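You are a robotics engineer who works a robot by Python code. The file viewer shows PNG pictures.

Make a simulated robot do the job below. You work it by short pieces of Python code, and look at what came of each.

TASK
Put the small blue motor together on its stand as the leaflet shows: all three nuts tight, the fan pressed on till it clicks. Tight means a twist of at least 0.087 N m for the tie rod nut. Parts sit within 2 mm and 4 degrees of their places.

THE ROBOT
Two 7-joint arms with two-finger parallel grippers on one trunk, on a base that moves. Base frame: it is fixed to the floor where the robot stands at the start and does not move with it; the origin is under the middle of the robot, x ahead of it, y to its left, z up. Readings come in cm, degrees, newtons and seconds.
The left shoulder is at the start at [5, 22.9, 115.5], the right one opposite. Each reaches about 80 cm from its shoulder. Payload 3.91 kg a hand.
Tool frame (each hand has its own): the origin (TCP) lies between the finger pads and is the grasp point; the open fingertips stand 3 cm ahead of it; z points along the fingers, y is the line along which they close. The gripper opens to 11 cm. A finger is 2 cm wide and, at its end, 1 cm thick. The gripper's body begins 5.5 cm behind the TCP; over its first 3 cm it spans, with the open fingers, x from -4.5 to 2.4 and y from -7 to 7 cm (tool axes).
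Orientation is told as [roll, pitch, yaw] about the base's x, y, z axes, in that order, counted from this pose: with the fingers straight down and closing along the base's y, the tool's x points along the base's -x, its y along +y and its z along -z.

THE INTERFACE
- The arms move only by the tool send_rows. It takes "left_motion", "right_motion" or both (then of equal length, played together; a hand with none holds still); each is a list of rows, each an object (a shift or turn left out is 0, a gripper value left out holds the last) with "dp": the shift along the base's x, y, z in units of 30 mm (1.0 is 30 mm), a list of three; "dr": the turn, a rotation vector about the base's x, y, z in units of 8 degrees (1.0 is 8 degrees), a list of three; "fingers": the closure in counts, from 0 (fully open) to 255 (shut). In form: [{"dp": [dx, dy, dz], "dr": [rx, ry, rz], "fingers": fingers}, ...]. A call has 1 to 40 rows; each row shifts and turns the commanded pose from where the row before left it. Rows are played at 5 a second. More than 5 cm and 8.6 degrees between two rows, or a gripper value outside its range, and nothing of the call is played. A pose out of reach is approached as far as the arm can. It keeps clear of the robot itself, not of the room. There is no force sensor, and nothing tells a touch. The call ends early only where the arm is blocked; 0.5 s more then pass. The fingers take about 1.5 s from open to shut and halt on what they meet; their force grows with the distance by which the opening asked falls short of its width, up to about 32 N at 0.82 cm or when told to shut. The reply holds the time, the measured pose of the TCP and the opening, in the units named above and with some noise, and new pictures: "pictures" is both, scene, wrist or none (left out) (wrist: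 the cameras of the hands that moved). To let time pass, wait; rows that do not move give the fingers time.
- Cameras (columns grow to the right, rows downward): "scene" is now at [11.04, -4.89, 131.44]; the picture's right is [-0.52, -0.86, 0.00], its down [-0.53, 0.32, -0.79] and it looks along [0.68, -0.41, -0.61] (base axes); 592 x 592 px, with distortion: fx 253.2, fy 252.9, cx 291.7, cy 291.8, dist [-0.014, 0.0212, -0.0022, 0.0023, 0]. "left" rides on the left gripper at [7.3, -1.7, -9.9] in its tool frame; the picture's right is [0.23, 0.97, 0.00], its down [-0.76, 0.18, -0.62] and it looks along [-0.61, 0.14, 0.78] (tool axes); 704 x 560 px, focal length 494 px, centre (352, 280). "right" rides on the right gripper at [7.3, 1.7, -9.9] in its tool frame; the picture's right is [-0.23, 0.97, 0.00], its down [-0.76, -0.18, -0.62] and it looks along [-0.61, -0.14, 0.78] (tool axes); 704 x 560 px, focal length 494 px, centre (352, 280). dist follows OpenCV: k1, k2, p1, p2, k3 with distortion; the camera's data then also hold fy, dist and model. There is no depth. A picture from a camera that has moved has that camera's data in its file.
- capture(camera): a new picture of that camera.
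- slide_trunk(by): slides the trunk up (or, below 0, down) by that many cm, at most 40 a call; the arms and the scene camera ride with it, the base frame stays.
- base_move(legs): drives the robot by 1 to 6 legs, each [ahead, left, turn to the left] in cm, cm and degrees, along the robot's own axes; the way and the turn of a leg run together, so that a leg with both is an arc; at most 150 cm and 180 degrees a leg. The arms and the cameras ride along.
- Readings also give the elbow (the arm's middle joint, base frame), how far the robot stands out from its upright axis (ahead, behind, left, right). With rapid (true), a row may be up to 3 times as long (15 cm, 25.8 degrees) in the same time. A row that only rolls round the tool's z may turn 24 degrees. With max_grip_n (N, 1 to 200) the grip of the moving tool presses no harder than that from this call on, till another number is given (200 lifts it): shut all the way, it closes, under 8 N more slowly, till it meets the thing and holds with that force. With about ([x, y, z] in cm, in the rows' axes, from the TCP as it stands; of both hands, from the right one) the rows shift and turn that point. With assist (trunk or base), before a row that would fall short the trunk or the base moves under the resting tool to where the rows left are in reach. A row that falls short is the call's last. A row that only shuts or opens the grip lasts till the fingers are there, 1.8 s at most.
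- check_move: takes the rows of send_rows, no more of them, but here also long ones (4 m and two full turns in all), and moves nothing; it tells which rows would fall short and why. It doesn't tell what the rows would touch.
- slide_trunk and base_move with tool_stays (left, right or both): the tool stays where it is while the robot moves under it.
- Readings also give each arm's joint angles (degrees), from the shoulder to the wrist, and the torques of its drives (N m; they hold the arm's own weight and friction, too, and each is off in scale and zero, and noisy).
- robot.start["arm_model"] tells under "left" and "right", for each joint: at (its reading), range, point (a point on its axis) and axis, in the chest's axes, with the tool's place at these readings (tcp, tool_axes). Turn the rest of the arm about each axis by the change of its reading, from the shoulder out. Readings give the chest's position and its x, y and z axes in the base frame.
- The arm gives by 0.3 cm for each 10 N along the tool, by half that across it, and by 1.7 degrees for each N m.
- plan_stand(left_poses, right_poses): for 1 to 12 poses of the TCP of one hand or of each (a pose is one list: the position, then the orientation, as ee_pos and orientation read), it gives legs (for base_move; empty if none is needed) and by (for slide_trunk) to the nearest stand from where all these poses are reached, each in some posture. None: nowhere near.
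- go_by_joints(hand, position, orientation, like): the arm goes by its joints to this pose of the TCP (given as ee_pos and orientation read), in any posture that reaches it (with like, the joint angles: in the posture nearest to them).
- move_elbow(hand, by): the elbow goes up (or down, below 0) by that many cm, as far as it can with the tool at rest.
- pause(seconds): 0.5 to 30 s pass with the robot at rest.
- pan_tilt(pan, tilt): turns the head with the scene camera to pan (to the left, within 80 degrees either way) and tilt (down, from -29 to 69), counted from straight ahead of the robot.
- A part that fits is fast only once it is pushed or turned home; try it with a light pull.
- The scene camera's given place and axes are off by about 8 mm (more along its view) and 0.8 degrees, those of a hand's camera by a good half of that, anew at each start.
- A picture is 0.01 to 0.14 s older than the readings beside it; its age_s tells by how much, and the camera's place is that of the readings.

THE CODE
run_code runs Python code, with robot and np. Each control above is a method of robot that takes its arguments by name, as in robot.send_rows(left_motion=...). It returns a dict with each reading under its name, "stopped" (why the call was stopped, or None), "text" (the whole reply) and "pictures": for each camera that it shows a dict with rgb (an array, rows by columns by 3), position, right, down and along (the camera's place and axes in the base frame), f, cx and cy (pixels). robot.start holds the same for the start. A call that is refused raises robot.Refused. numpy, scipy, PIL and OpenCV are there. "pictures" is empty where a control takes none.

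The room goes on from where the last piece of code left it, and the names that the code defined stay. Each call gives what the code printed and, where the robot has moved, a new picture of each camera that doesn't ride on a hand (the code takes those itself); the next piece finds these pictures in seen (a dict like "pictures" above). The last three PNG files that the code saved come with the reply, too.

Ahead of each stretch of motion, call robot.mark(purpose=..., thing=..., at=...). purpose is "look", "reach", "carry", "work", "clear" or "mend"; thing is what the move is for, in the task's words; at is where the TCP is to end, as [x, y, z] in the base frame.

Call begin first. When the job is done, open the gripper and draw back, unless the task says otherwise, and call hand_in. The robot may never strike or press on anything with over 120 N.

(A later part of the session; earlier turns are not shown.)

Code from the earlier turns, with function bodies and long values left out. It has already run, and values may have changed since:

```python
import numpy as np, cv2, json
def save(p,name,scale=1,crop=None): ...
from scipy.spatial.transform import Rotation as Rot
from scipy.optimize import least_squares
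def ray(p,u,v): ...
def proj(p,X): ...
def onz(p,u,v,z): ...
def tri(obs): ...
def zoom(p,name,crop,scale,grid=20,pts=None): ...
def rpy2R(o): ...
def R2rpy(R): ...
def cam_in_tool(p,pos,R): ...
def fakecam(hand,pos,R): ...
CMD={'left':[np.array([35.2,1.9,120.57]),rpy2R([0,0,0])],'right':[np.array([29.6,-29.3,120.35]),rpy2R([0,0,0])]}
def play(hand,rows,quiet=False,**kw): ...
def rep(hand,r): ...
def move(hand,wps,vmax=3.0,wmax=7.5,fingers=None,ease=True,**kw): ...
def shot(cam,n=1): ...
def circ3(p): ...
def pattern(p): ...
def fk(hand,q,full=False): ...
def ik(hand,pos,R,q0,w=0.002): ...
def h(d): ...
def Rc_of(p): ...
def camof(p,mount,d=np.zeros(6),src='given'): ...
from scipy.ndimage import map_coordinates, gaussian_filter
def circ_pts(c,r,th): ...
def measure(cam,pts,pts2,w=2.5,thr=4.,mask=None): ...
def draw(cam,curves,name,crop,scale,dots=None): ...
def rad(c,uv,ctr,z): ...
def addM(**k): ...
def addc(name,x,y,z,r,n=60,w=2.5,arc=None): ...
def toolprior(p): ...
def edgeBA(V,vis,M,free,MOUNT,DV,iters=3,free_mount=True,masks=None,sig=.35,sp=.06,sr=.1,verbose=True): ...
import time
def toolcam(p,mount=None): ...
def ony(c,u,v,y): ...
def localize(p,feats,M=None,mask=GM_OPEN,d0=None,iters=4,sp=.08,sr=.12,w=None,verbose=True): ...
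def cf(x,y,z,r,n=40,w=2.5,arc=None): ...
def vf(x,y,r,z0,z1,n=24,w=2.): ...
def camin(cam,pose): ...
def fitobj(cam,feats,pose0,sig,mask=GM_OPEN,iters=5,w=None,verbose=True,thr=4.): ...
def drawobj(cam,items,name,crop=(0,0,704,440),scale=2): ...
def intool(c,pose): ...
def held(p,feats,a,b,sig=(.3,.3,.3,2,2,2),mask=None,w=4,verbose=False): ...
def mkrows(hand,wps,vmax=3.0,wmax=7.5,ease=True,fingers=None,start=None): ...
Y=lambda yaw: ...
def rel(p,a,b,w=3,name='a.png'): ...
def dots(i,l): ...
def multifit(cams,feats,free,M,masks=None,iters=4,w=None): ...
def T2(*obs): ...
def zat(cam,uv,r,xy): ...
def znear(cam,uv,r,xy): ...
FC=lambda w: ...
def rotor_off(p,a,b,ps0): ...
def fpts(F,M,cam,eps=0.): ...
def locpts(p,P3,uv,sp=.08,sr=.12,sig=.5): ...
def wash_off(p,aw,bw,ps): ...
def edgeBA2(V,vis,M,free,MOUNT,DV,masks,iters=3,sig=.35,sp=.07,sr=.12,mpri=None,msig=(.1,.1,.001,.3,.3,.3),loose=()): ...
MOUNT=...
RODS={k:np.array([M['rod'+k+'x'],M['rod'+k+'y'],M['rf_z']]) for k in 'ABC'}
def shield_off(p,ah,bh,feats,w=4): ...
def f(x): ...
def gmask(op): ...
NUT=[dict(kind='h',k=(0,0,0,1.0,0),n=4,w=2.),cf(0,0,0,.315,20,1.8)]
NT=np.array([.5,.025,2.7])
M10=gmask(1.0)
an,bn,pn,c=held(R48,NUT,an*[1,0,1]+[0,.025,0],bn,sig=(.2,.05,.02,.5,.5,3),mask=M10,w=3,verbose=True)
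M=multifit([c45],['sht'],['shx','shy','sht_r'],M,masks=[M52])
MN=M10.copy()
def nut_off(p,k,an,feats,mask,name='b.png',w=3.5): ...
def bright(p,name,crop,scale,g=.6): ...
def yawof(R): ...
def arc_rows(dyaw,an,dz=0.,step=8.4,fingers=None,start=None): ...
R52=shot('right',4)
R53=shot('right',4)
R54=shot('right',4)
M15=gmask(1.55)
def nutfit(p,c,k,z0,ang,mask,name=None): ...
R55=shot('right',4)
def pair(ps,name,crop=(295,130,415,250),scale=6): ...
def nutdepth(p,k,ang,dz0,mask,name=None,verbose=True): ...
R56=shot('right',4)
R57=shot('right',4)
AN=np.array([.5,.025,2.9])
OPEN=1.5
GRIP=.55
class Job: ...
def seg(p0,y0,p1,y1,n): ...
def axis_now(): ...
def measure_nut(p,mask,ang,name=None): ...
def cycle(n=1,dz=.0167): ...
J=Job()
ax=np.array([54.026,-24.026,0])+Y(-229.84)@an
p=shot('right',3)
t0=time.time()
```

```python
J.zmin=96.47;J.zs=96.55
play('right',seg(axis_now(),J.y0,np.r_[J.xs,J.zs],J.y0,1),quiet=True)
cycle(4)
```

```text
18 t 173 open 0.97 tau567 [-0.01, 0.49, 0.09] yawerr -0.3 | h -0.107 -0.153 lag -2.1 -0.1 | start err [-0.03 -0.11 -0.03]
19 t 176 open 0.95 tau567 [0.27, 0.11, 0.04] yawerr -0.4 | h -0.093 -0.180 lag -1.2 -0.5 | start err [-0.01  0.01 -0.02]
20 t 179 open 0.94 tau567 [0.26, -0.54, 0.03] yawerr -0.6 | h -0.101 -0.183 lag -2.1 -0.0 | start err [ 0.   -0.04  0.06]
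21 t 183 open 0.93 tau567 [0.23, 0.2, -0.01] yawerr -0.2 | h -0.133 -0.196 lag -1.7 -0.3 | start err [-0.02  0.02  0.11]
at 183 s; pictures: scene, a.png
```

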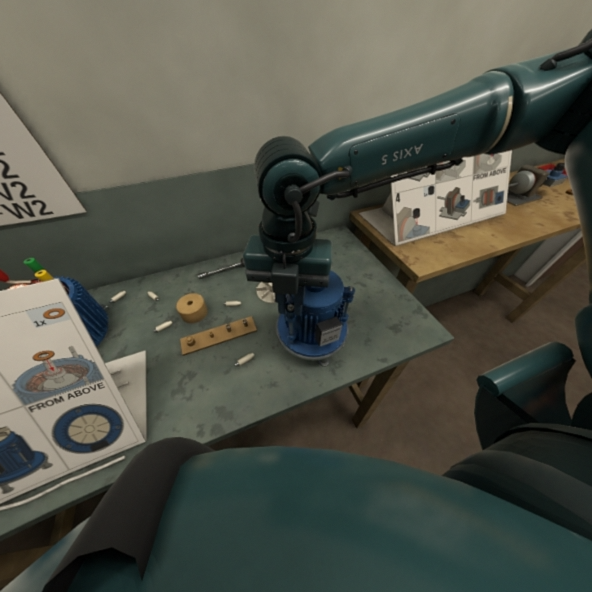

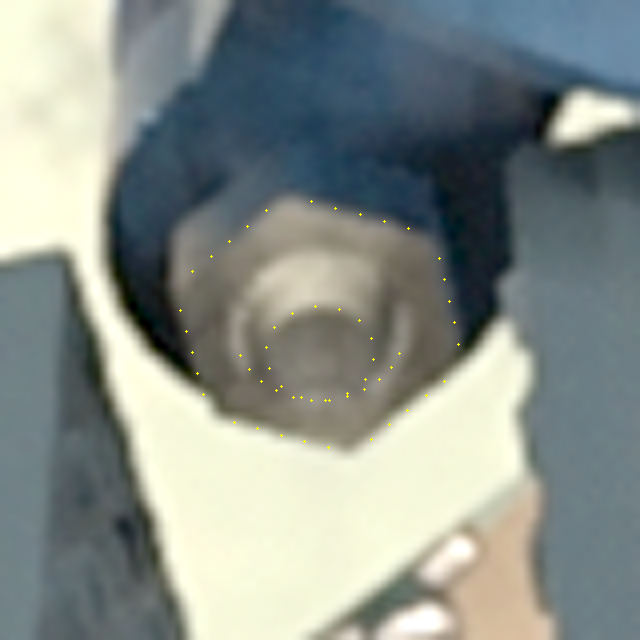

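```python
def careful(n=1,parts=3):
    for i in range(n):
        e=np.r_[J.xe,max(J.zs-.0167,J.zmin)];s0=axis_now();log=[]
        for j in range(parts):
            ya=J.y0+(J.y1-J.y0)*j/parts;yb=J.y0+(J.y1-J.y0)*(j+1)/parts
            rows=([{'fingers':FC(GRIP)}] if j==0 else [])+seg(axis_now(),ya,s0+(e-s0)*(j+1)/parts,yb,3)
            r=play('right',rows,quiet=True);J.y=yb
            log.append((r['right_opening'],r['right_joint torques'][6]))
            if r['right_opening']>1.0 or r['right_joint torques'][6]>.16:
                pe=shot('right',3);he,ae,ie=measure_nut(pe,gmask(r['right_opening']),(yb+90)%60,'a.png')
                print('resists at yaw',yb,log,'h',he,'lag',(ae-yb-90+30)%60-30,ie);rep('right',r);return False
        J.zs=e[2]
        r=play('right',[{'fingers':FC(OPEN)}]+seg(axis_now(),J.y1,np.r_[J.xs,J.zs],J.y0,4),quiet=True,rapid=True)
        p=shot('right',3);h,a_,it_=measure_nut(p,M15,(J.y0+90)%60,'a.png');J.n+=1;err=it_-J.an;J.h=.5*(J.h-.0167)+.5*h
        print(J.n,r['time'],log,'h %.3f lag %.1f'%(h,(a_-J.y0-90+30)%60-30),err.round(2))
        J.xs=J.xs+.3*(Y(J.y0)@[err[0],err[1],0])[:2]
    return True
careful(8)
```

```text
22 187.8 [(0.94, 0.04), (0.94, 0.05), (0.94, 0.06)] h -0.222 lag 0.0 [ 0.   -0.01  0.08]
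23 192.8 [(0.96, 0.08), (0.96, 0.01), (0.96, 0.07)] h -0.230 lag -0.5 [-0.02  0.04  0.09]
24 197.9 [(0.94, 0.06), (0.94, 0.08), (0.94, 0.08)] h -0.246 lag -1.4 [-0.03 -0.03  0.07]
25 202.5 [(0.95, 0.02), (0.95, 0.05), (0.95, 0.07)] h -0.265 lag -0.8 [0.01 0.01 0.09]
26 207.5 [(0.92, -0.03), (0.92, 0.11), (0.93, 0.1)] h -0.294 lag 0.0 [ 0.06 -0.12  0.09]
27 212.6 [(0.96, 0.14), (0.96, 0.11), (0.96, 0.1)] h -0.295 lag 0.9 [-0.03  0.    0.09]
resists at yaw -263.84 [(0.98, 0.14), (1.03, 0.07)] h -0.23791217887495164 lag 14.854658900911943 [0.493 0.047 3.029]
t 214.9 cmd [ 54.422 -23.932  99.37 ] [ 0.    0.   96.16] | meas [54.39, -24.02, 99.57] [-0.2, -0.2, 95.9] open 1.03 
   q [114.3, 39.3, -110.3, 121.9, -76.3, 76.4, 147.4] tau [10.58, -0.91, 5.07, -0.89, 0.33, 0.17, 0.07] elb [39.47, -49.4, 125.08] chest [22.3, -2.65, 115.39]
at 215 s; pictures: scene, a.png
```

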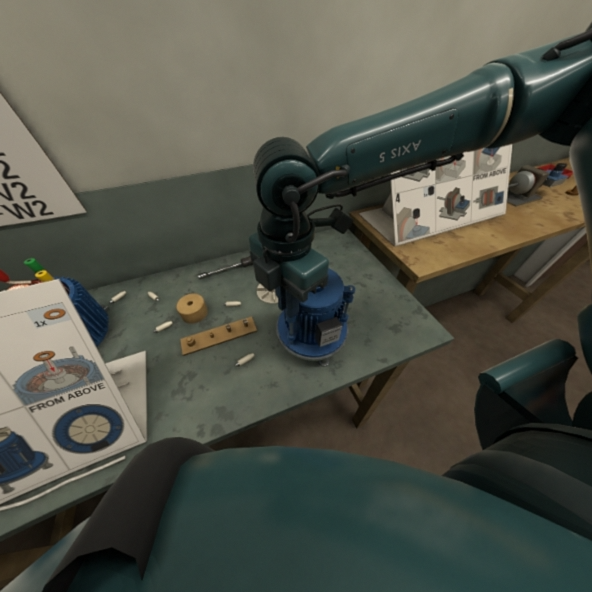

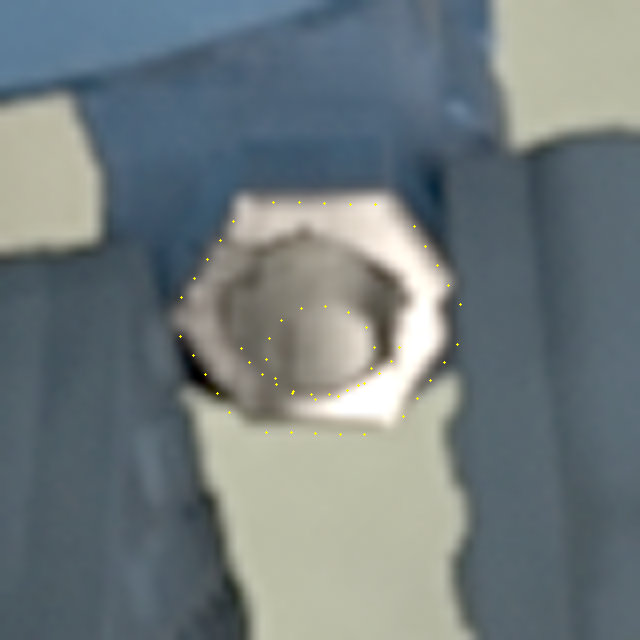

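```python
def tau7(n=4):
    v=[robot.pause(seconds=.5)['right_joint torques'][4:] for i in range(n)];return np.array(v)
print('holding',tau7(3)[:,2])
ax=axis_now();J.an=np.array([.3,.025,2.9]);J.y=-249.
p0=CMD['right'][0]+CMD['right'][1]@J.an
r=play('right',[{'fingers':FC(OPEN)}]+seg(p0,-263.84,np.r_[(J.xs+J.xe)/2,ax[2]-.1],J.y,3))
p=shot('right',4);h,a_,it_=measure_nut(p,M15,(J.y+90)%60,'a.png');print('h',h,'lag',(a_-J.y-90+30)%60-30,it_)
print('free',tau7(3)[:,2])
```

```text
holding [0.01 0.05 0.06]
t 217.7 cmd [ 54.373 -24.149  99.27 ] [  0.   0. 111.] | meas [54.36, -24.24, 99.6] [0.0, 0.2, 110.6] open 1.5 
   q [114.4, 39.5, -110.2, 121.9, -76.1, 77.1, 132.4] tau [9.86, -1.38, 5.68, -0.9, -0.08, -0.07, 0.07] elb [39.44, -49.54, 124.86] chest [22.32, -2.67, 115.18]
h -0.26227378841259946 lag 1.0052634429191585 [ 0.303 -0.009  2.909]
free [0.05 0.02 0.02]
at 219 s; pictures: scene, a.png
```

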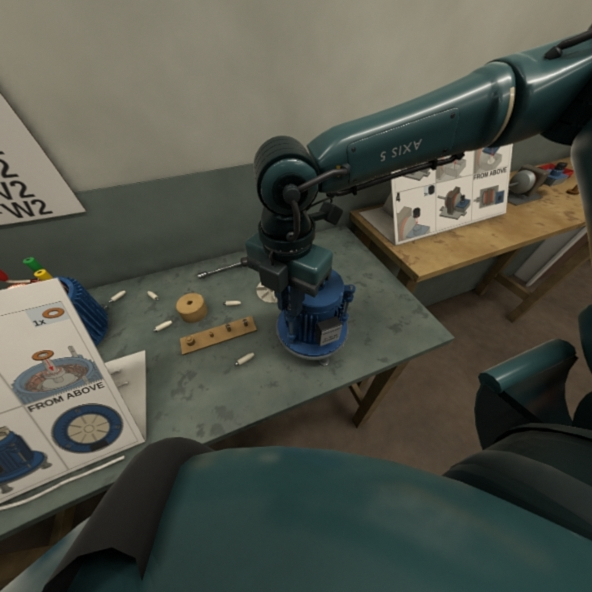

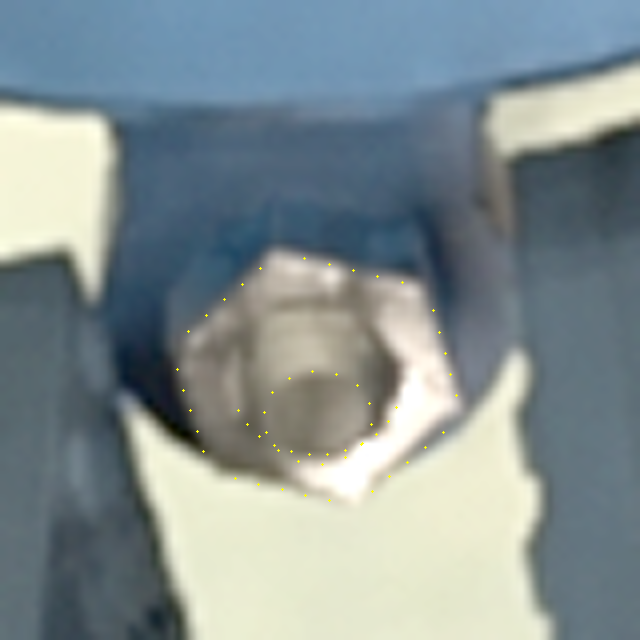

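```python
def tighten(steps,d=-8,first=False):
    for i in range(steps):
        p0=axis_now();rows=([{'fingers':255}] if first and i==0 else [])+seg(p0,J.y,p0,J.y+d,2);J.y+=d
        r=play('right',rows,quiet=True)
        pe=shot('right',4);he,ae,ie=measure_nut(pe,gmask(r['right_opening']),(J.y+90+J.lag)%60,'a.png');J.lag=(ae-J.y-90+30)%60-30
        print('yaw %.0f open %.2f tau567 %s meas yaw err %.1f | nut angle %.1f lag %.1f h %.3f'%(J.y,r['right_opening'],r['right_joint torques'][4:],(r['right_orientation'][2]-J.y+180)%360-180,ae,J.lag,he),ie.round(2))
        if J.lag>9 or r['right_joint torques'][6]>.3: return False
    return True
J.lag=0;tighten(3,first=True)
```

```text
yaw -257 open 0.95 tau567 [0.32, 0.19, 0.16] meas yaw err 0.0 | nut angle 15.2 lag 2.2 h -0.257 [0.34 0.05 2.92]
yaw -265 open 0.95 tau567 [0.12, 0.62, 0.22] meas yaw err -0.1 | nut angle 8.7 lag 3.7 h -0.280 [0.33 0.07 2.91]
yaw -273 open 0.95 tau567 [0.2, 0.06, 0.2] meas yaw err 0.2 | nut angle 3.3 lag 6.3 h -0.309 [0.34 0.04 2.95]
at 222 s; pictures: scene, a.png
```

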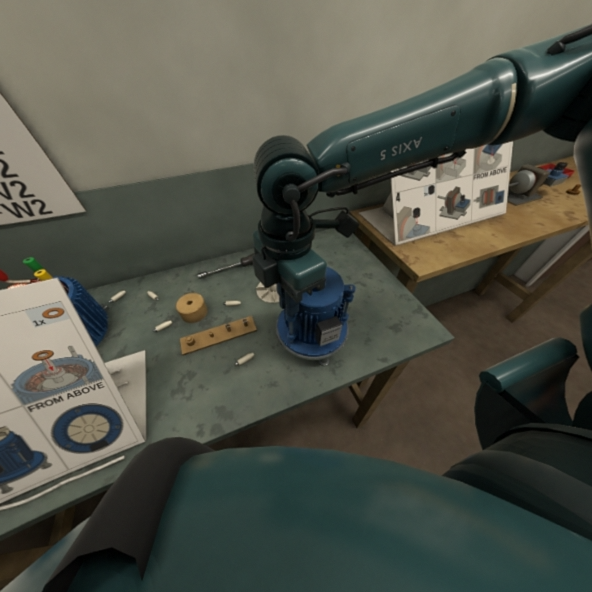

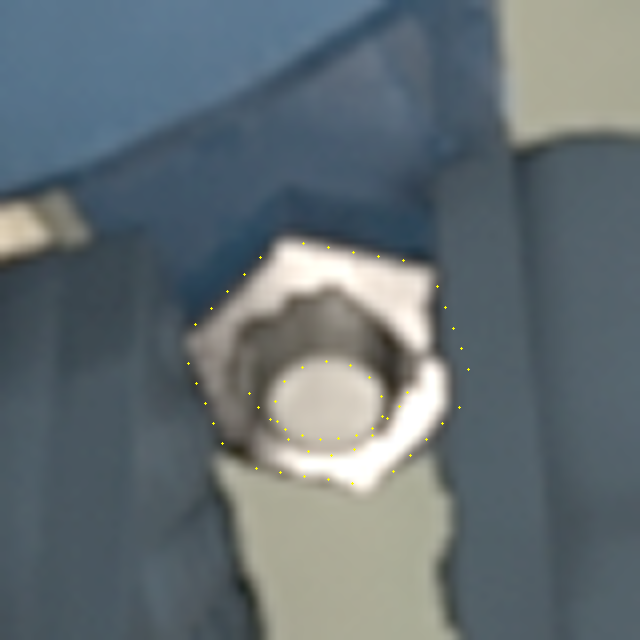

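```python
tighten(1)
print('holding',tau7(3)[:,2])
```

```text
yaw -281 open 0.93 tau567 [0.22, 0.08, 0.16] meas yaw err 0.2 | nut angle 52.5 lag 3.5 h -0.293 [0.32 0.07 2.93]
holding [0.1  0.12 0.04]
at 224 s; pictures: scene, a.png
```

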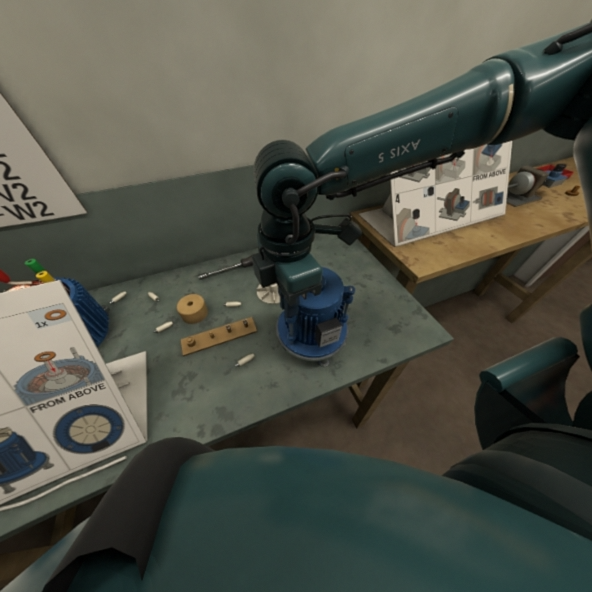

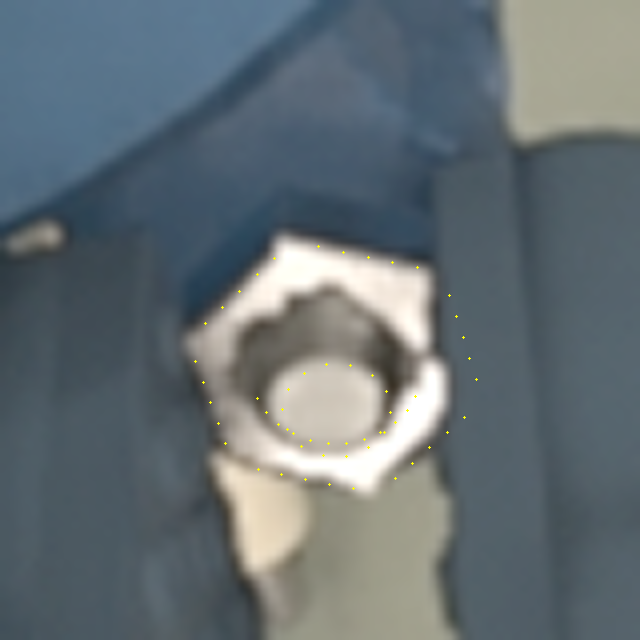

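```python
import inspect
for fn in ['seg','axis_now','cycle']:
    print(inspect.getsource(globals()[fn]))
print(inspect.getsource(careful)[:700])
print(GRIP,OPEN)
p=shot('right',4)
print(p['r'])
save(p,'c.png') if False else None
from PIL import Image
Image.fromarray(p['rgb']).save('c.png')
print(measure_nut(p,gmask(0.94),(J.y+90+J.lag)%60,'a.png'))
```

```text
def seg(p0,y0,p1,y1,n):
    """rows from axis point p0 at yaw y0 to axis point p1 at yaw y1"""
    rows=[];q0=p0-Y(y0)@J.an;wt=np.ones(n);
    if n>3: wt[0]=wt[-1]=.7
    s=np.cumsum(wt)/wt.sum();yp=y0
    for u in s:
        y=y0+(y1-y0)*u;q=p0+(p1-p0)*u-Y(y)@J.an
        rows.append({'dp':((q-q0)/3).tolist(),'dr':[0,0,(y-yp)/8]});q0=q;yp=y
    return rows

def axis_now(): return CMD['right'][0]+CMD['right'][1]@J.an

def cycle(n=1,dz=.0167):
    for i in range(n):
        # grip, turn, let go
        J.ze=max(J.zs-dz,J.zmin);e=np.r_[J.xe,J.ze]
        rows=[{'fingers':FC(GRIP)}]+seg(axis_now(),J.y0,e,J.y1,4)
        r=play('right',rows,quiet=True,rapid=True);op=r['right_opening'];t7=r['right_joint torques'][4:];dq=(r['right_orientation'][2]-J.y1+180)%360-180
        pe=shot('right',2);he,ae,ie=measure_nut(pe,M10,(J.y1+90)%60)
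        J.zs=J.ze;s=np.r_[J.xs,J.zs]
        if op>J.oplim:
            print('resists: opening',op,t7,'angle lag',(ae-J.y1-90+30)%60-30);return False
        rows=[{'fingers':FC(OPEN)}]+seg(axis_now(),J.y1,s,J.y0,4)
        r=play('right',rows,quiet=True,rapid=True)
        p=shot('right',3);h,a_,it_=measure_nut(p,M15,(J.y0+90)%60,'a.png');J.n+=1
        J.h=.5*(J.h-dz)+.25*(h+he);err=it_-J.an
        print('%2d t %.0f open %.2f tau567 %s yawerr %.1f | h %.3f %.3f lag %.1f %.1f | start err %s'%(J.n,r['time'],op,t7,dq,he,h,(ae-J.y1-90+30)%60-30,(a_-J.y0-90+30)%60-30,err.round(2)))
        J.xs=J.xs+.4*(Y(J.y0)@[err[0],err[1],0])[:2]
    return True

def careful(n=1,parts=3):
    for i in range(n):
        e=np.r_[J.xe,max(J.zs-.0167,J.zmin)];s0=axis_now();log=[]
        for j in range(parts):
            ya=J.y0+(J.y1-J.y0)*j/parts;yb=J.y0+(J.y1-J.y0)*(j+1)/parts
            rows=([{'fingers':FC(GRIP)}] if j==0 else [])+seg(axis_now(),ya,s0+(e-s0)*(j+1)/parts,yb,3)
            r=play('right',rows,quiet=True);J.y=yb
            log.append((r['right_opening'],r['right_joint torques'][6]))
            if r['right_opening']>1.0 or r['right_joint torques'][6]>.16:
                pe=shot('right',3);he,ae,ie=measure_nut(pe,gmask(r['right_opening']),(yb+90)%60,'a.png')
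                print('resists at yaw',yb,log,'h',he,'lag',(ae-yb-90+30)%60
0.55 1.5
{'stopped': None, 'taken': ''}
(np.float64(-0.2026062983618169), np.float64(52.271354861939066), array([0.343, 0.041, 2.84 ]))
at 224 s; pictures: c.png, a.png
```

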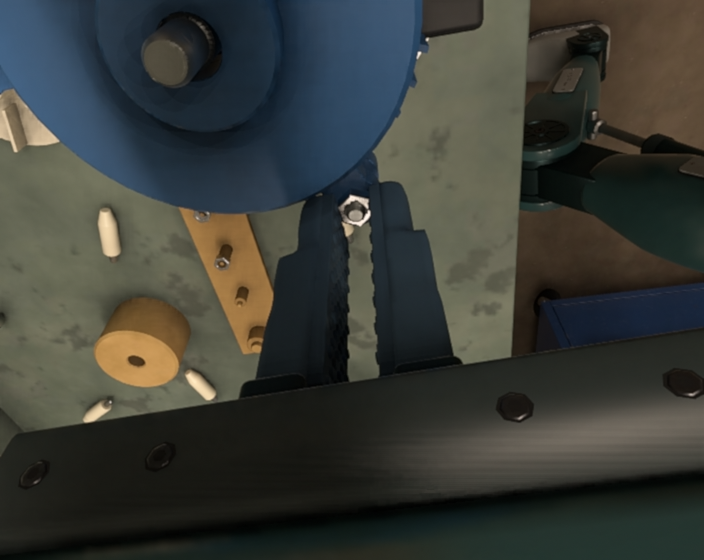

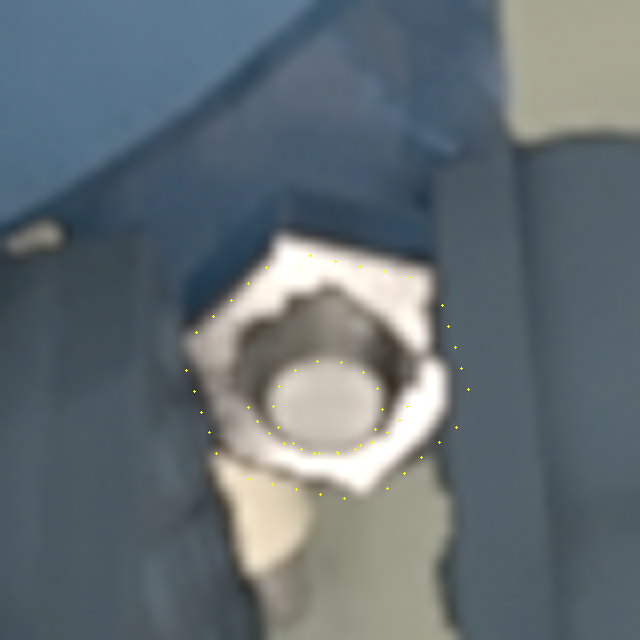

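```python
J.an=AN(0.5,0.025,2.9) if 'AN' in globals() else np.array([.5,.025,2.9])
print(axis_now(),J.xs,J.xe,J.zs)
tgt=np.r_[J.xs,J.zs]
robot.mark(purpose='work',thing='tie rod nut',at=(tgt-Y(J.y0)@J.an).tolist())
r=play('right',[{'fingers':FC(OPEN)}]+seg(axis_now(),J.y,tgt,J.y0,4),quiet=True,rapid=True);J.y=J.y0
print(r['right_joint torques'],r['right_opening'])
p=shot('right',4);J.h=-.29
h,a_,it_=measure_nut(p,M15,52.3,'b.png');J.lag=(a_-J.y-90+30)%60-30
print(h,a_,it_,J.lag)
```

```text
Traceback (most recent call last):
  File "code87", line 1, in <module>
    J.an=AN(0.5,0.025,2.9) if 'AN' in globals() else np.array([.5,.025,2.9])
         ~~^^^^^^^^^^^^^^^
TypeError: 'numpy.ndarray' object is not callable
at 224 s; pictures: none, as the robot has not moved
```

```python
J.an=np.array([.5,.025,2.9])
print(axis_now(),J.xs,J.xe,J.zs)
tgt=np.r_[J.xs,J.zs]
robot.mark(purpose='work',thing='tie rod nut',at=(tgt-Y(J.y0)@J.an).tolist())
r=play('right',[{'fingers':FC(OPEN)}]+seg(axis_now(),J.y,tgt,J.y0,4),quiet=True,rapid=True);J.y=J.y0
print(r['right_joint torques'],r['right_opening'])
p=shot('right',4);J.h=-.29
h,a_,it_=measure_nut(p,M15,52.3,'b.png');J.lag=(a_-J.y-90+30)%60-30
print(h,a_,it_,J.lag)
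```

```text
[ 54.419 -24.634  96.37 ] [ 54.483 -24.461] [ 54.432 -24.415] 96.47
[9.99, -1.31, 5.74, -1.38, 0.02, 0.05, 0.06] 1.51
-0.20632321375159685 56.93626094785437 [0.365 0.062 2.96 ] 10.776260947854382
at 226 s; pictures: scene, b.png
```

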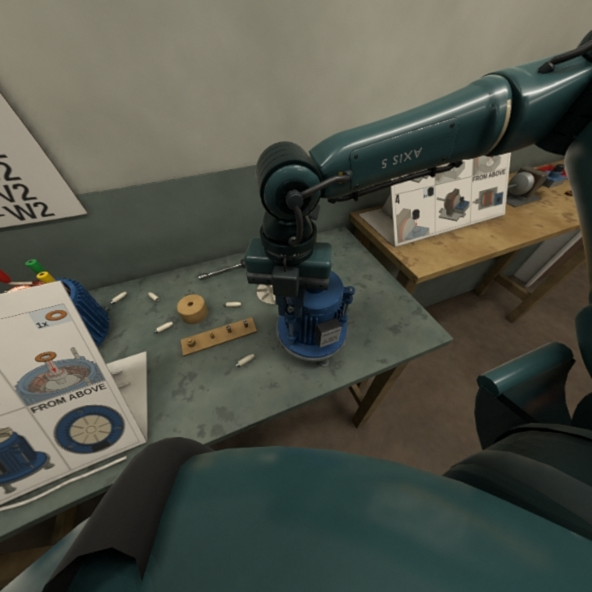

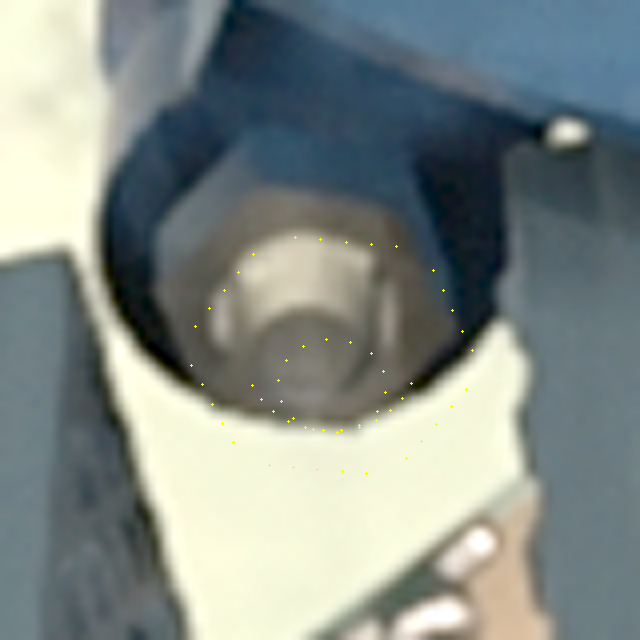

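```python
def nutview(p,name,box=(315,165,395,245),s=8):
    im=p['rgb'].astype(float);x0,y0,x1,y1=box
    im=np.clip((im/np.percentile(im[165:240,320:390],99))**.6*255,0,255).astype(np.uint8)[y0:y1,x0:x1]
    im=cv2.resize(im,None,fx=s,fy=s,interpolation=cv2.INTER_CUBIC)
    if name: Image.fromarray(im).save(name)
    return im
ims=[nutview(p,None,s=5)]
J.lag=6
p0=axis_now()
for i in range(3):
    e=p0+(np.r_[J.xe,96.42]-p0)*(i+1)/7
    rows=([{'fingers':255}] if i==0 else [])+seg(axis_now(),J.y,e,J.y-8,2);J.y-=8
    r=play('right',rows,quiet=True)
    pe=shot('right',4);he,ae,ie=measure_nut(pe,gmask(r['right_opening']),(J.y+90+J.lag)%60,'a.png');lag=(ae-J.y-90+30)%60-30
    print(J.y,r['right_opening'],r['right_joint torques'],'angle %.1f lag %.1f h %.2f'%(ae,lag,he),ie.round(2))
    ims.append(nutview(pe,None,s=5))
    if r['right_opening']>1.0 or r['right_joint torques'][6]>.3: break
Image.fromarray(np.hstack(ims)).save('b.png')
```

```text
-231.84 0.94 [10.87, -0.7, 4.95, -1.81, -0.18, 0.25, 0.17] angle 52.6 lag 14.4 h -0.24 [0.61 0.07 2.97]
-239.84 0.98 [10.8, -0.23, 5.23, -0.91, -0.05, 0.02, 0.16] angle 50.4 lag 20.3 h -0.29 [0.57 0.05 2.95]
-247.84 1.02 [10.71, -0.05, 4.92, -0.76, 0.07, 0.58, 0.13] angle 33.0 lag 10.8 h -0.21 [ 0.43 -0.1   2.94]
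at 228 s; pictures: scene, a.png, b.png
```

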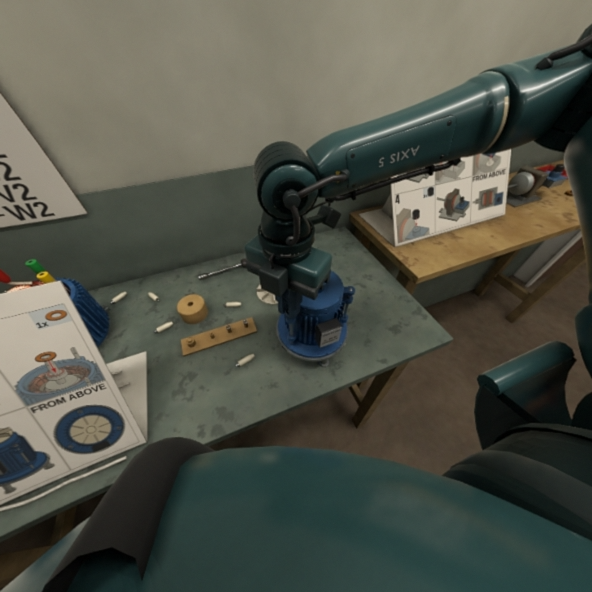

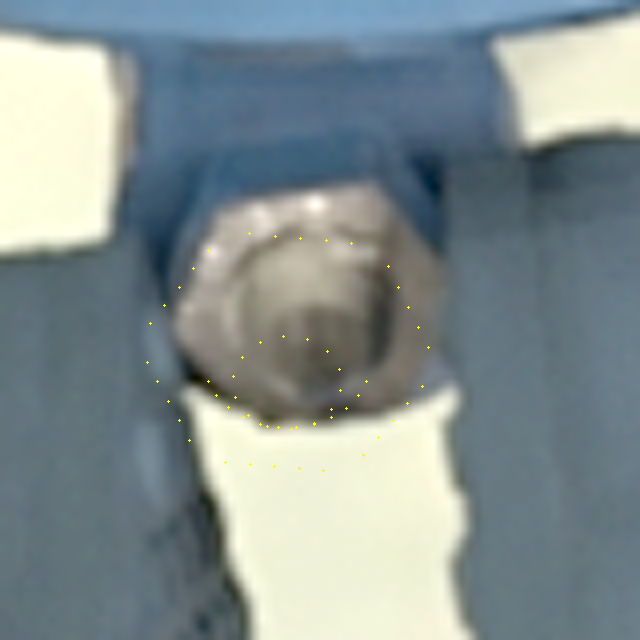

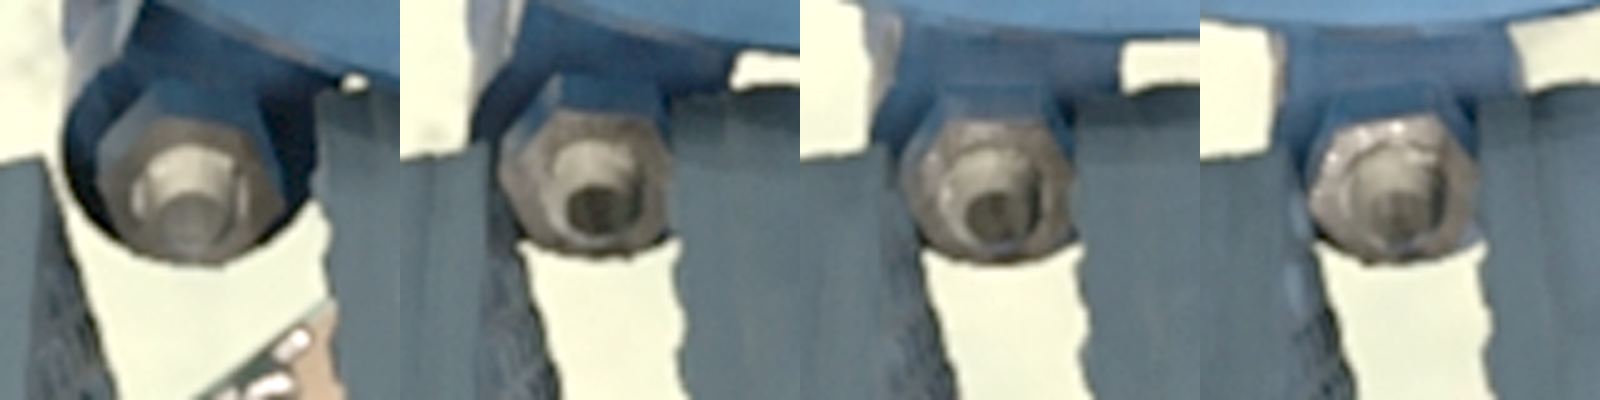

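```python
print(NT, NUT)
yaw=-133.6
n2=np.array([M['n2x'],M['n2y'],M['n_z']]);g2=n2-Y(yaw)@NT
pc=CMD['right'][0].copy();print(pc,g2)
robot.mark(purpose='clear',thing='tie rod nut',at=(pc+[0,0,2.6]).tolist())
play('right',[{'fingers':FC(1.6)},{'dp':[0,0,.8/3]},{'dp':[0,0,1.8/3]}],quiet=True)
robot.mark(purpose='reach',thing='second tie rod nut',at=g2.tolist())
r=move('right',[([59.5,-20.5,102.3],Y(-208),FC(2.4)),([66.0,-17.8,95],Y(-158)),(g2+[0,0,5.5],Y(yaw)),(g2+[0,0,3],Y(yaw))],vmax=3.0,wmax=8.0)
p=shot('right',4);c=camof(p,MOUNT,toolprior(p))
pose=fitobj(c,NUT,[*n2,0,0,16.5],[.3,.3,.03,.01,.01,3],mask=gmask(r['right_opening']),w=4)
print(pose,intool(c,pose)[0])
Image.fromarray(p['rgb']).save('c.png')
```

```text
[0.5   0.025 2.7  ] [{'kind': 'h', 'k': (0, 0, 0, 1.0, 0), 'n': 4, 'w': 2.0}, {'kind': 'c', 'k': (0, 0, 0, 0.315), 'n': 20, 'w': 1.8, 'arc': None}]
[ 54.296 -23.969  99.349] [ 67.783 -16.922  84.827]
t 233.6 cmd [ 67.783 -16.922  87.827] [   0.     0.  -133.6] | meas [67.72, -17.1, 88.35] [-0.1, 0.0, -133.8] open 2.42 
   q [92.5, 14.4, -107.5, 84.4, -85.7, 73.6, 8.4] tau [13.57, 0.23, 6.17, -0.2, -0.11, -0.07, 0.06] elb [49.64, -39.36, 115.77] chest [22.23, -2.65, 114.98]
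fit n 44 med 0.704 pose [ 68.239 -16.501  82.121   0.     -0.     17.087] sd [0.015 0.012 0.03  0.01  0.01  2.462]
[ 68.239 -16.501  82.121   0.     -0.     17.087] [0.614 0.05  5.963]
(cam, items, name, crop=(0, 0, 704, 440), scale=2)
at 234 s; pictures: scene, c.png
```

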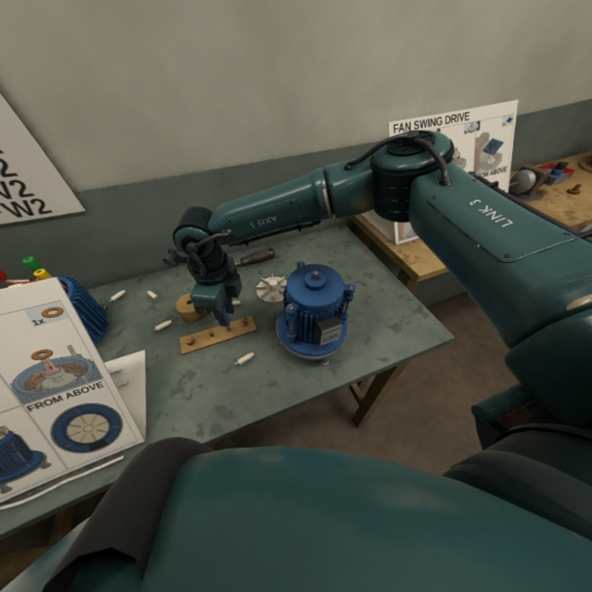

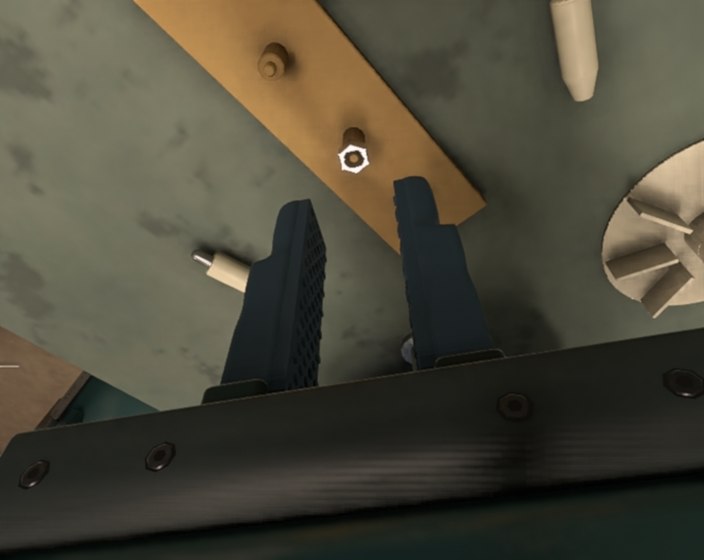

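```python
a,b=intool(c,pose)
d=Y(yaw)@(a-NT);tg=CMD['right'][0]+d;print(d,tg)
robot.mark(purpose='reach',thing='second tie rod nut',at=tg.tolist())
r=move('right',[(tg,Y(yaw),FC(1.8))],vmax=1.2)
p=shot('right',4);c=camof(p,MOUNT,toolprior(p))
pose2=fitobj(c,NUT,[*pose[:3],0,0,16.5],[.3,.3,.03,.01,.01,3],mask=gmask(r['right_opening']),w=4)
print(intool(c,pose2)[0])
drawobj(c,[(NUT,pose2)],'a.png',(300,150,410,250),7)
```

```text
[ 0.097  0.065 -3.263] [ 67.879 -16.857  84.564]
t 234.8 cmd [ 67.879 -16.857  84.564] [   0.     0.  -133.6] | meas [67.79, -16.84, 84.95] [0.0, -0.1, -133.8] open 1.81 
   q [89.1, 13.3, -109.2, 82.3, -88.2, 70.8, 8.3] tau [13.92, -0.43, 6.22, -0.42, 0.0, -0.07, 0.03] elb [49.4, -38.94, 113.83] chest [22.23, -2.65, 114.98]
fit n 35 med 0.427 pose [ 68.191 -16.481  82.118   0.     -0.     16.187] sd [0.016 0.012 0.029 0.01  0.01  2.233]
[0.578 0.055 2.638]
at 235 s; pictures: scene, a.png
```

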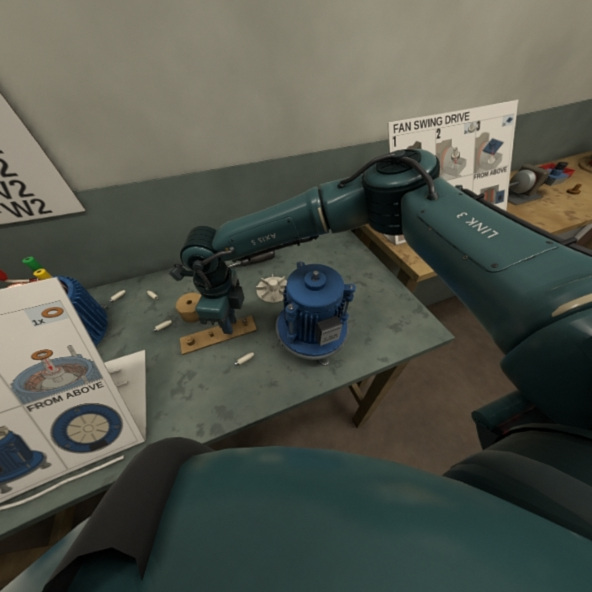

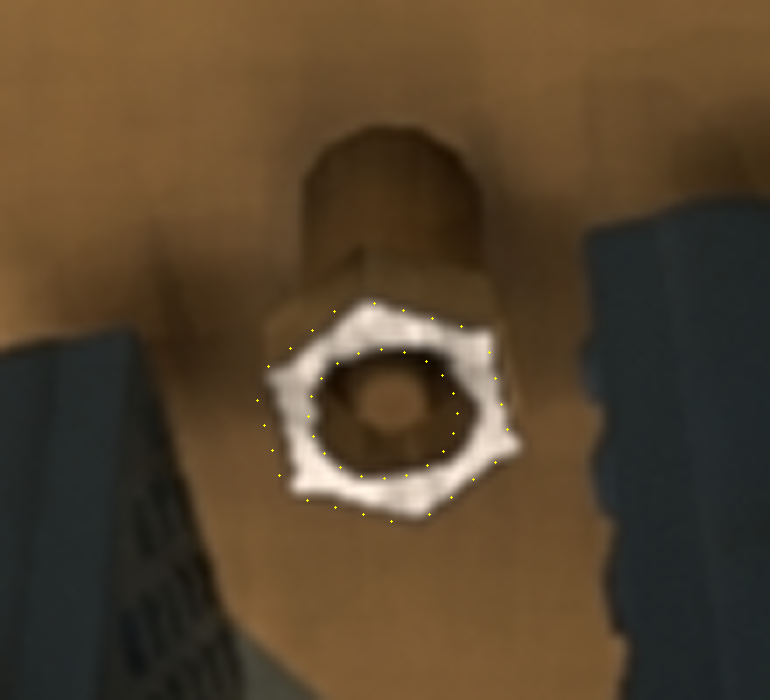

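```python
d=Y(yaw)@np.array([.04,.05,-.08]);tg=CMD['right'][0]+d
robot.mark(purpose='reach',thing='second tie rod nut',at=tg.tolist())
r=play('right',[{'dp':(d/3).tolist(),'fingers':FC(1.4)},{'fingers':FC(.55)}])
RB=RODS['B'];yB=-129.8+30
ovB=RB+[0,0,1.48]-Y(yB)@np.array([.55,.025,2.75])
robot.mark(purpose='carry',thing='second tie rod nut',at=ovB.tolist())
r=move('right',[(tg+[0,0,2.0],Y(yaw))],vmax=1.0)
p=shot('right',4)
an,bn,pose3,c=held(p,NUT,np.array([.55,.025,2.72]),Y(yaw).T@Rot.from_euler('z',16.4,degrees=True).as_matrix(),sig=(.15,.15,.15,1,1,3),mask=gmask(r['right_opening']),w=2.5,verbose=True)
print(an,pose3)
drawobj(c,[(NUT,pose3)],'a.png',(300,150,410,250),7)
print(RB,ovB)
```

```text
t 235.6 cmd [ 67.943 -16.862  84.644] [   0.     0.  -133.6] | meas [67.92, -17.04, 85.15] [-0.1, -0.1, -133.8] open 0.93 
   q [89.1, 13.3, -109.1, 82.2, -88.1, 70.9, 8.1] tau [13.99, -0.03, 6.18, -0.11, -0.02, -0.03, 0.04] elb [49.4, -38.94, 113.83] chest [22.23, -2.66, 114.98]
t 236.5 cmd [ 67.943 -16.862  86.644] [   0.     0.  -133.6] | meas [67.77, -16.96, 86.99] [-0.1, -0.1, -133.8] open 0.92 
   q [91.0, 13.9, -108.0, 83.3, -86.8, 72.7, 8.2] tau [13.85, 0.23, 6.15, -0.29, 0.07, 0.02, -0.01] elb [49.42, -39.3, 114.82] chest [22.22, -2.65, 114.98]
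fit n 22 med 0.22 pose [ 68.296 -16.484  84.068  -0.134   0.104  16.404] sd [0.057 0.036 0.111 0.949 0.933 2.135]
[0.521 0.106 2.734] [ 68.296 -16.484  84.068  -0.134   0.104  16.404]
[ 51.521 -35.729  96.752] [ 51.402 -36.267 100.982]
at 237 s; pictures: scene, a.png
```

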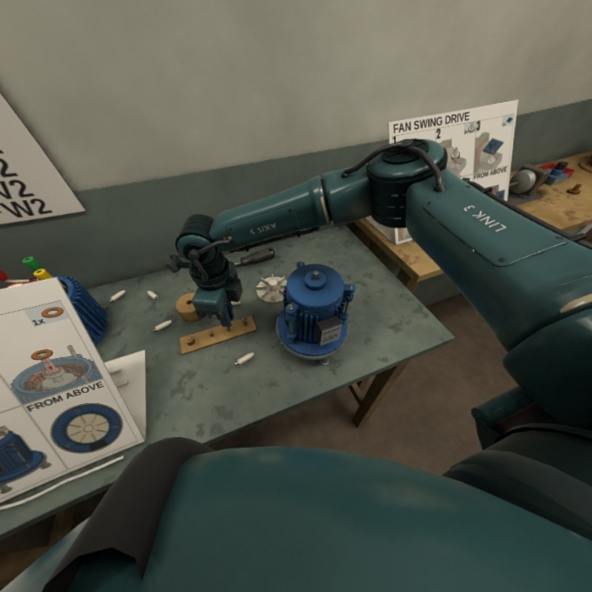

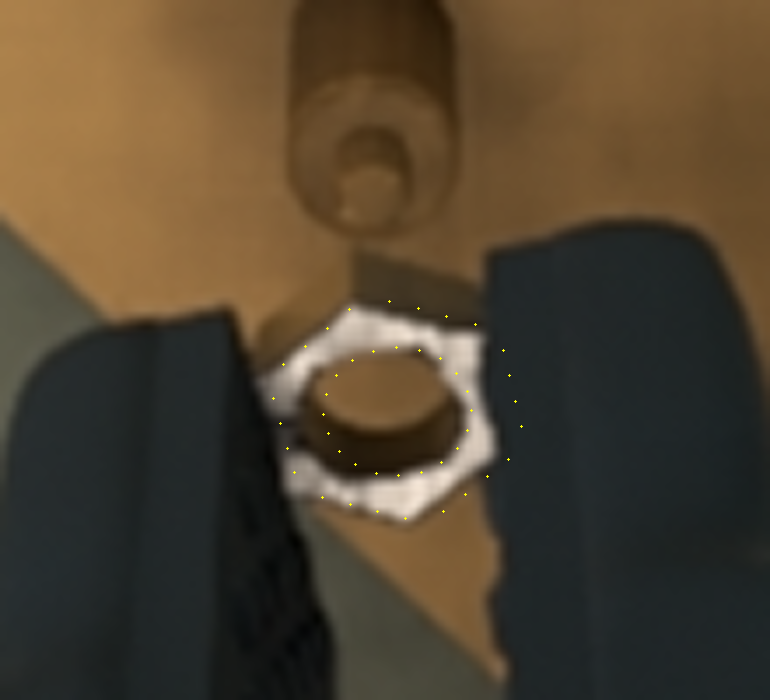

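```python
tp,tR=c['tool']
def pix2tool(c,uv,zt):
    tp,tR=c['tool']
    f=lambda x: proj(c,tp+tR@np.array([x[0],x[1],zt]))-np.array(uv)
    x=least_squares(f,[.5,0]).x;return np.array([*x,zt])
uvn=(300+381/7-.5+.5/7,150+413/7-.5+.5/7)
for zt in (2.65,2.72,2.8): print(pix2tool(c,uvn,zt))
```

```text
[0.58  0.049 2.65 ]
[0.54 0.04 2.72]
[0.494 0.03  2.8  ]
at 237 s; pictures: none, as the robot has not moved
```

```python
an=np.array([.53,.035,2.73]);ovB=RB+[0,0,1.48]-Y(yB)@an+[0,0,-.15]
wps=[([66.5,-18.5,97],Y(-126)),([62,-23.5,104.3],Y(-117)),([55.6,-31.2,105.2],Y(-106)),([51.7,-35.9,104],Y(yB)),(ovB,Y(yB))]
rows=mkrows('right',wps,3.0,7.5)
print(robot.check_move(right_motion=rows+[{'dp':[0,0,-.5],'dr':[0,0,-70/8]}])['text'][:600])
robot.mark(purpose='carry',thing='second tie rod nut',at=ovB.tolist())
r=play('right',rows)
p=shot('right',4)
Image.fromarray(p['rgb']).save('c.png')
c,o=nut_off(p,'B',an,['qd','qc','qb','qlB','rodqB'],MN)
```

```text
every row is in reach
t 239.9 cmd [ 51.396 -36.245 100.812] [  0.    0.  -99.8] | meas [51.39, -36.4, 101.0] [0.1, 0.1, -100.0] open 0.92 
   q [106.9, 65.1, -99.1, 124.3, -80.6, 91.0, -35.5] tau [8.72, -1.85, 5.79, -0.74, 0.01, -0.03, 0.05] elb [28.44, -56.31, 119.1] chest [22.23, -2.65, 114.97]
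loc n 103 med 0.289 tool [ 51.378 -36.286 100.675] [   0.12     0.021 -100.002] true-cmd [-0.018 -0.041 -0.137]
nut bottom - rod tip [-0.01  -0.041  0.713]
at 240 s; pictures: scene, c.png, b.png
```

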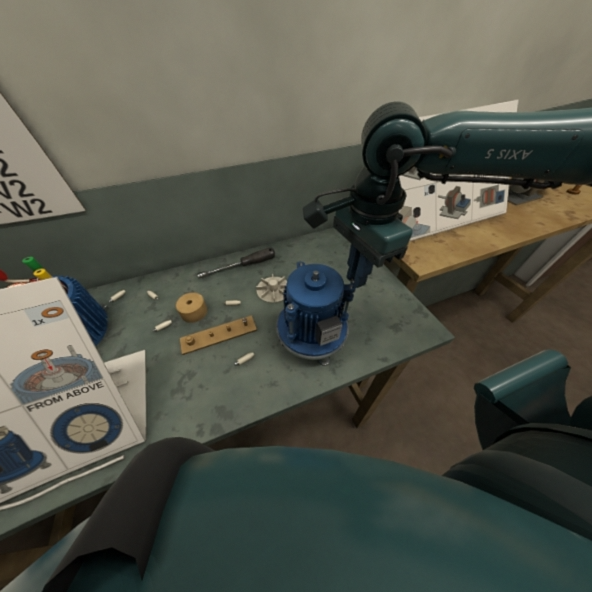

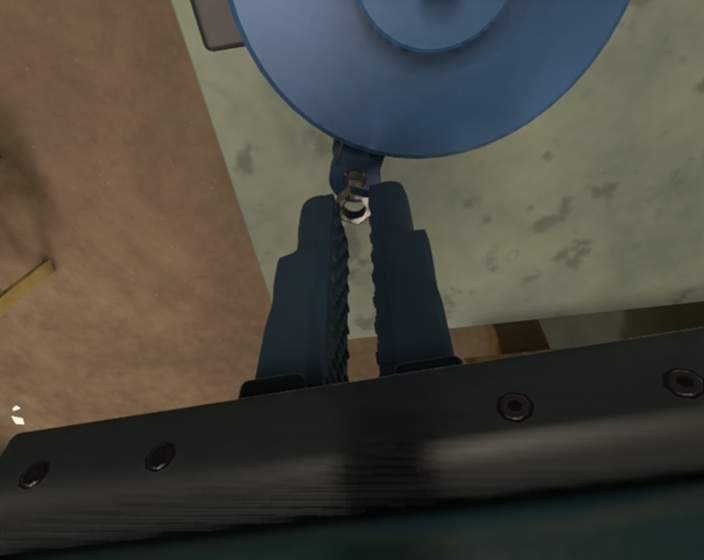

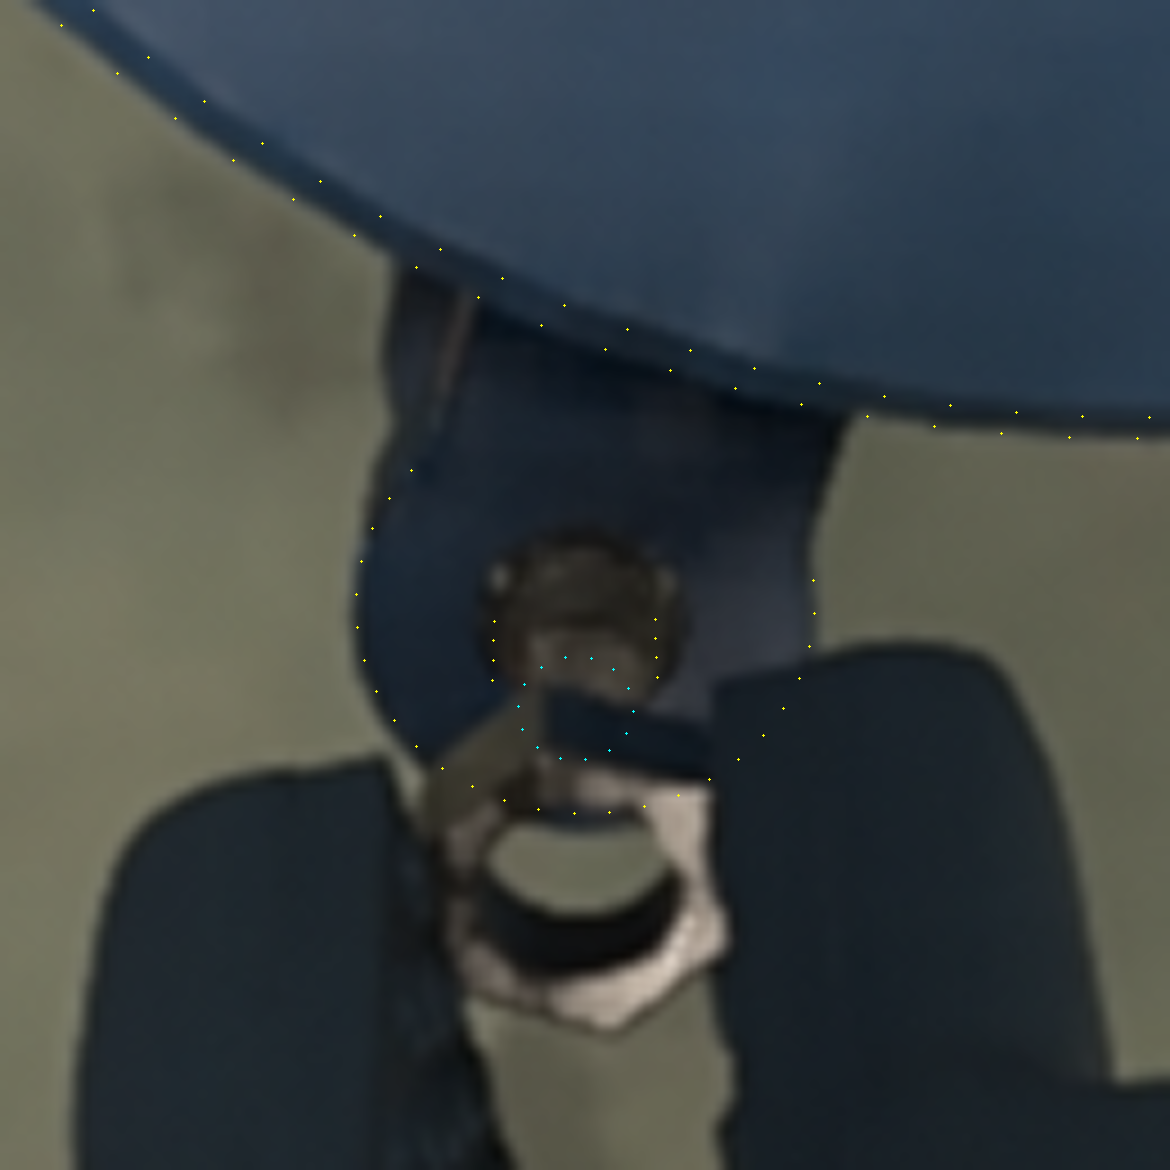

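```python
tg=CMD['right'][0]+[0.01,0.03,-.62]
robot.mark(purpose='carry',thing='second tie rod nut',at=(tg+[0,0,-.35]).tolist())
r=move('right',[(tg,None)],vmax=.35,ease=False)
p=shot('right',4)
c,o=nut_off(p,'B',an,['qd','qc','qb','qlB'],MN)
nutview(p,'a.png')
```

```text
t 240.6 cmd [ 51.406 -36.215 100.192] [  0.    0.  -99.8] | meas [51.24, -36.26, 100.51] [0.1, 0.1, -100.0] open 0.92 
   q [106.3, 65.0, -99.4, 124.6, -81.3, 90.5, -35.2] tau [8.21, -1.36, 5.6, -0.5, -0.08, -0.14, 0.02] elb [28.39, -56.08, 119.0] chest [22.22, -2.66, 114.97]
loc n 114 med 0.371 tool [ 51.334 -36.229 100.092] [  0.043   0.043 -99.922] true-cmd [-0.072 -0.014 -0.1  ]
nut bottom - rod tip [-0.058  0.018  0.131]
at 241 s; pictures: scene, b.png, a.png
```

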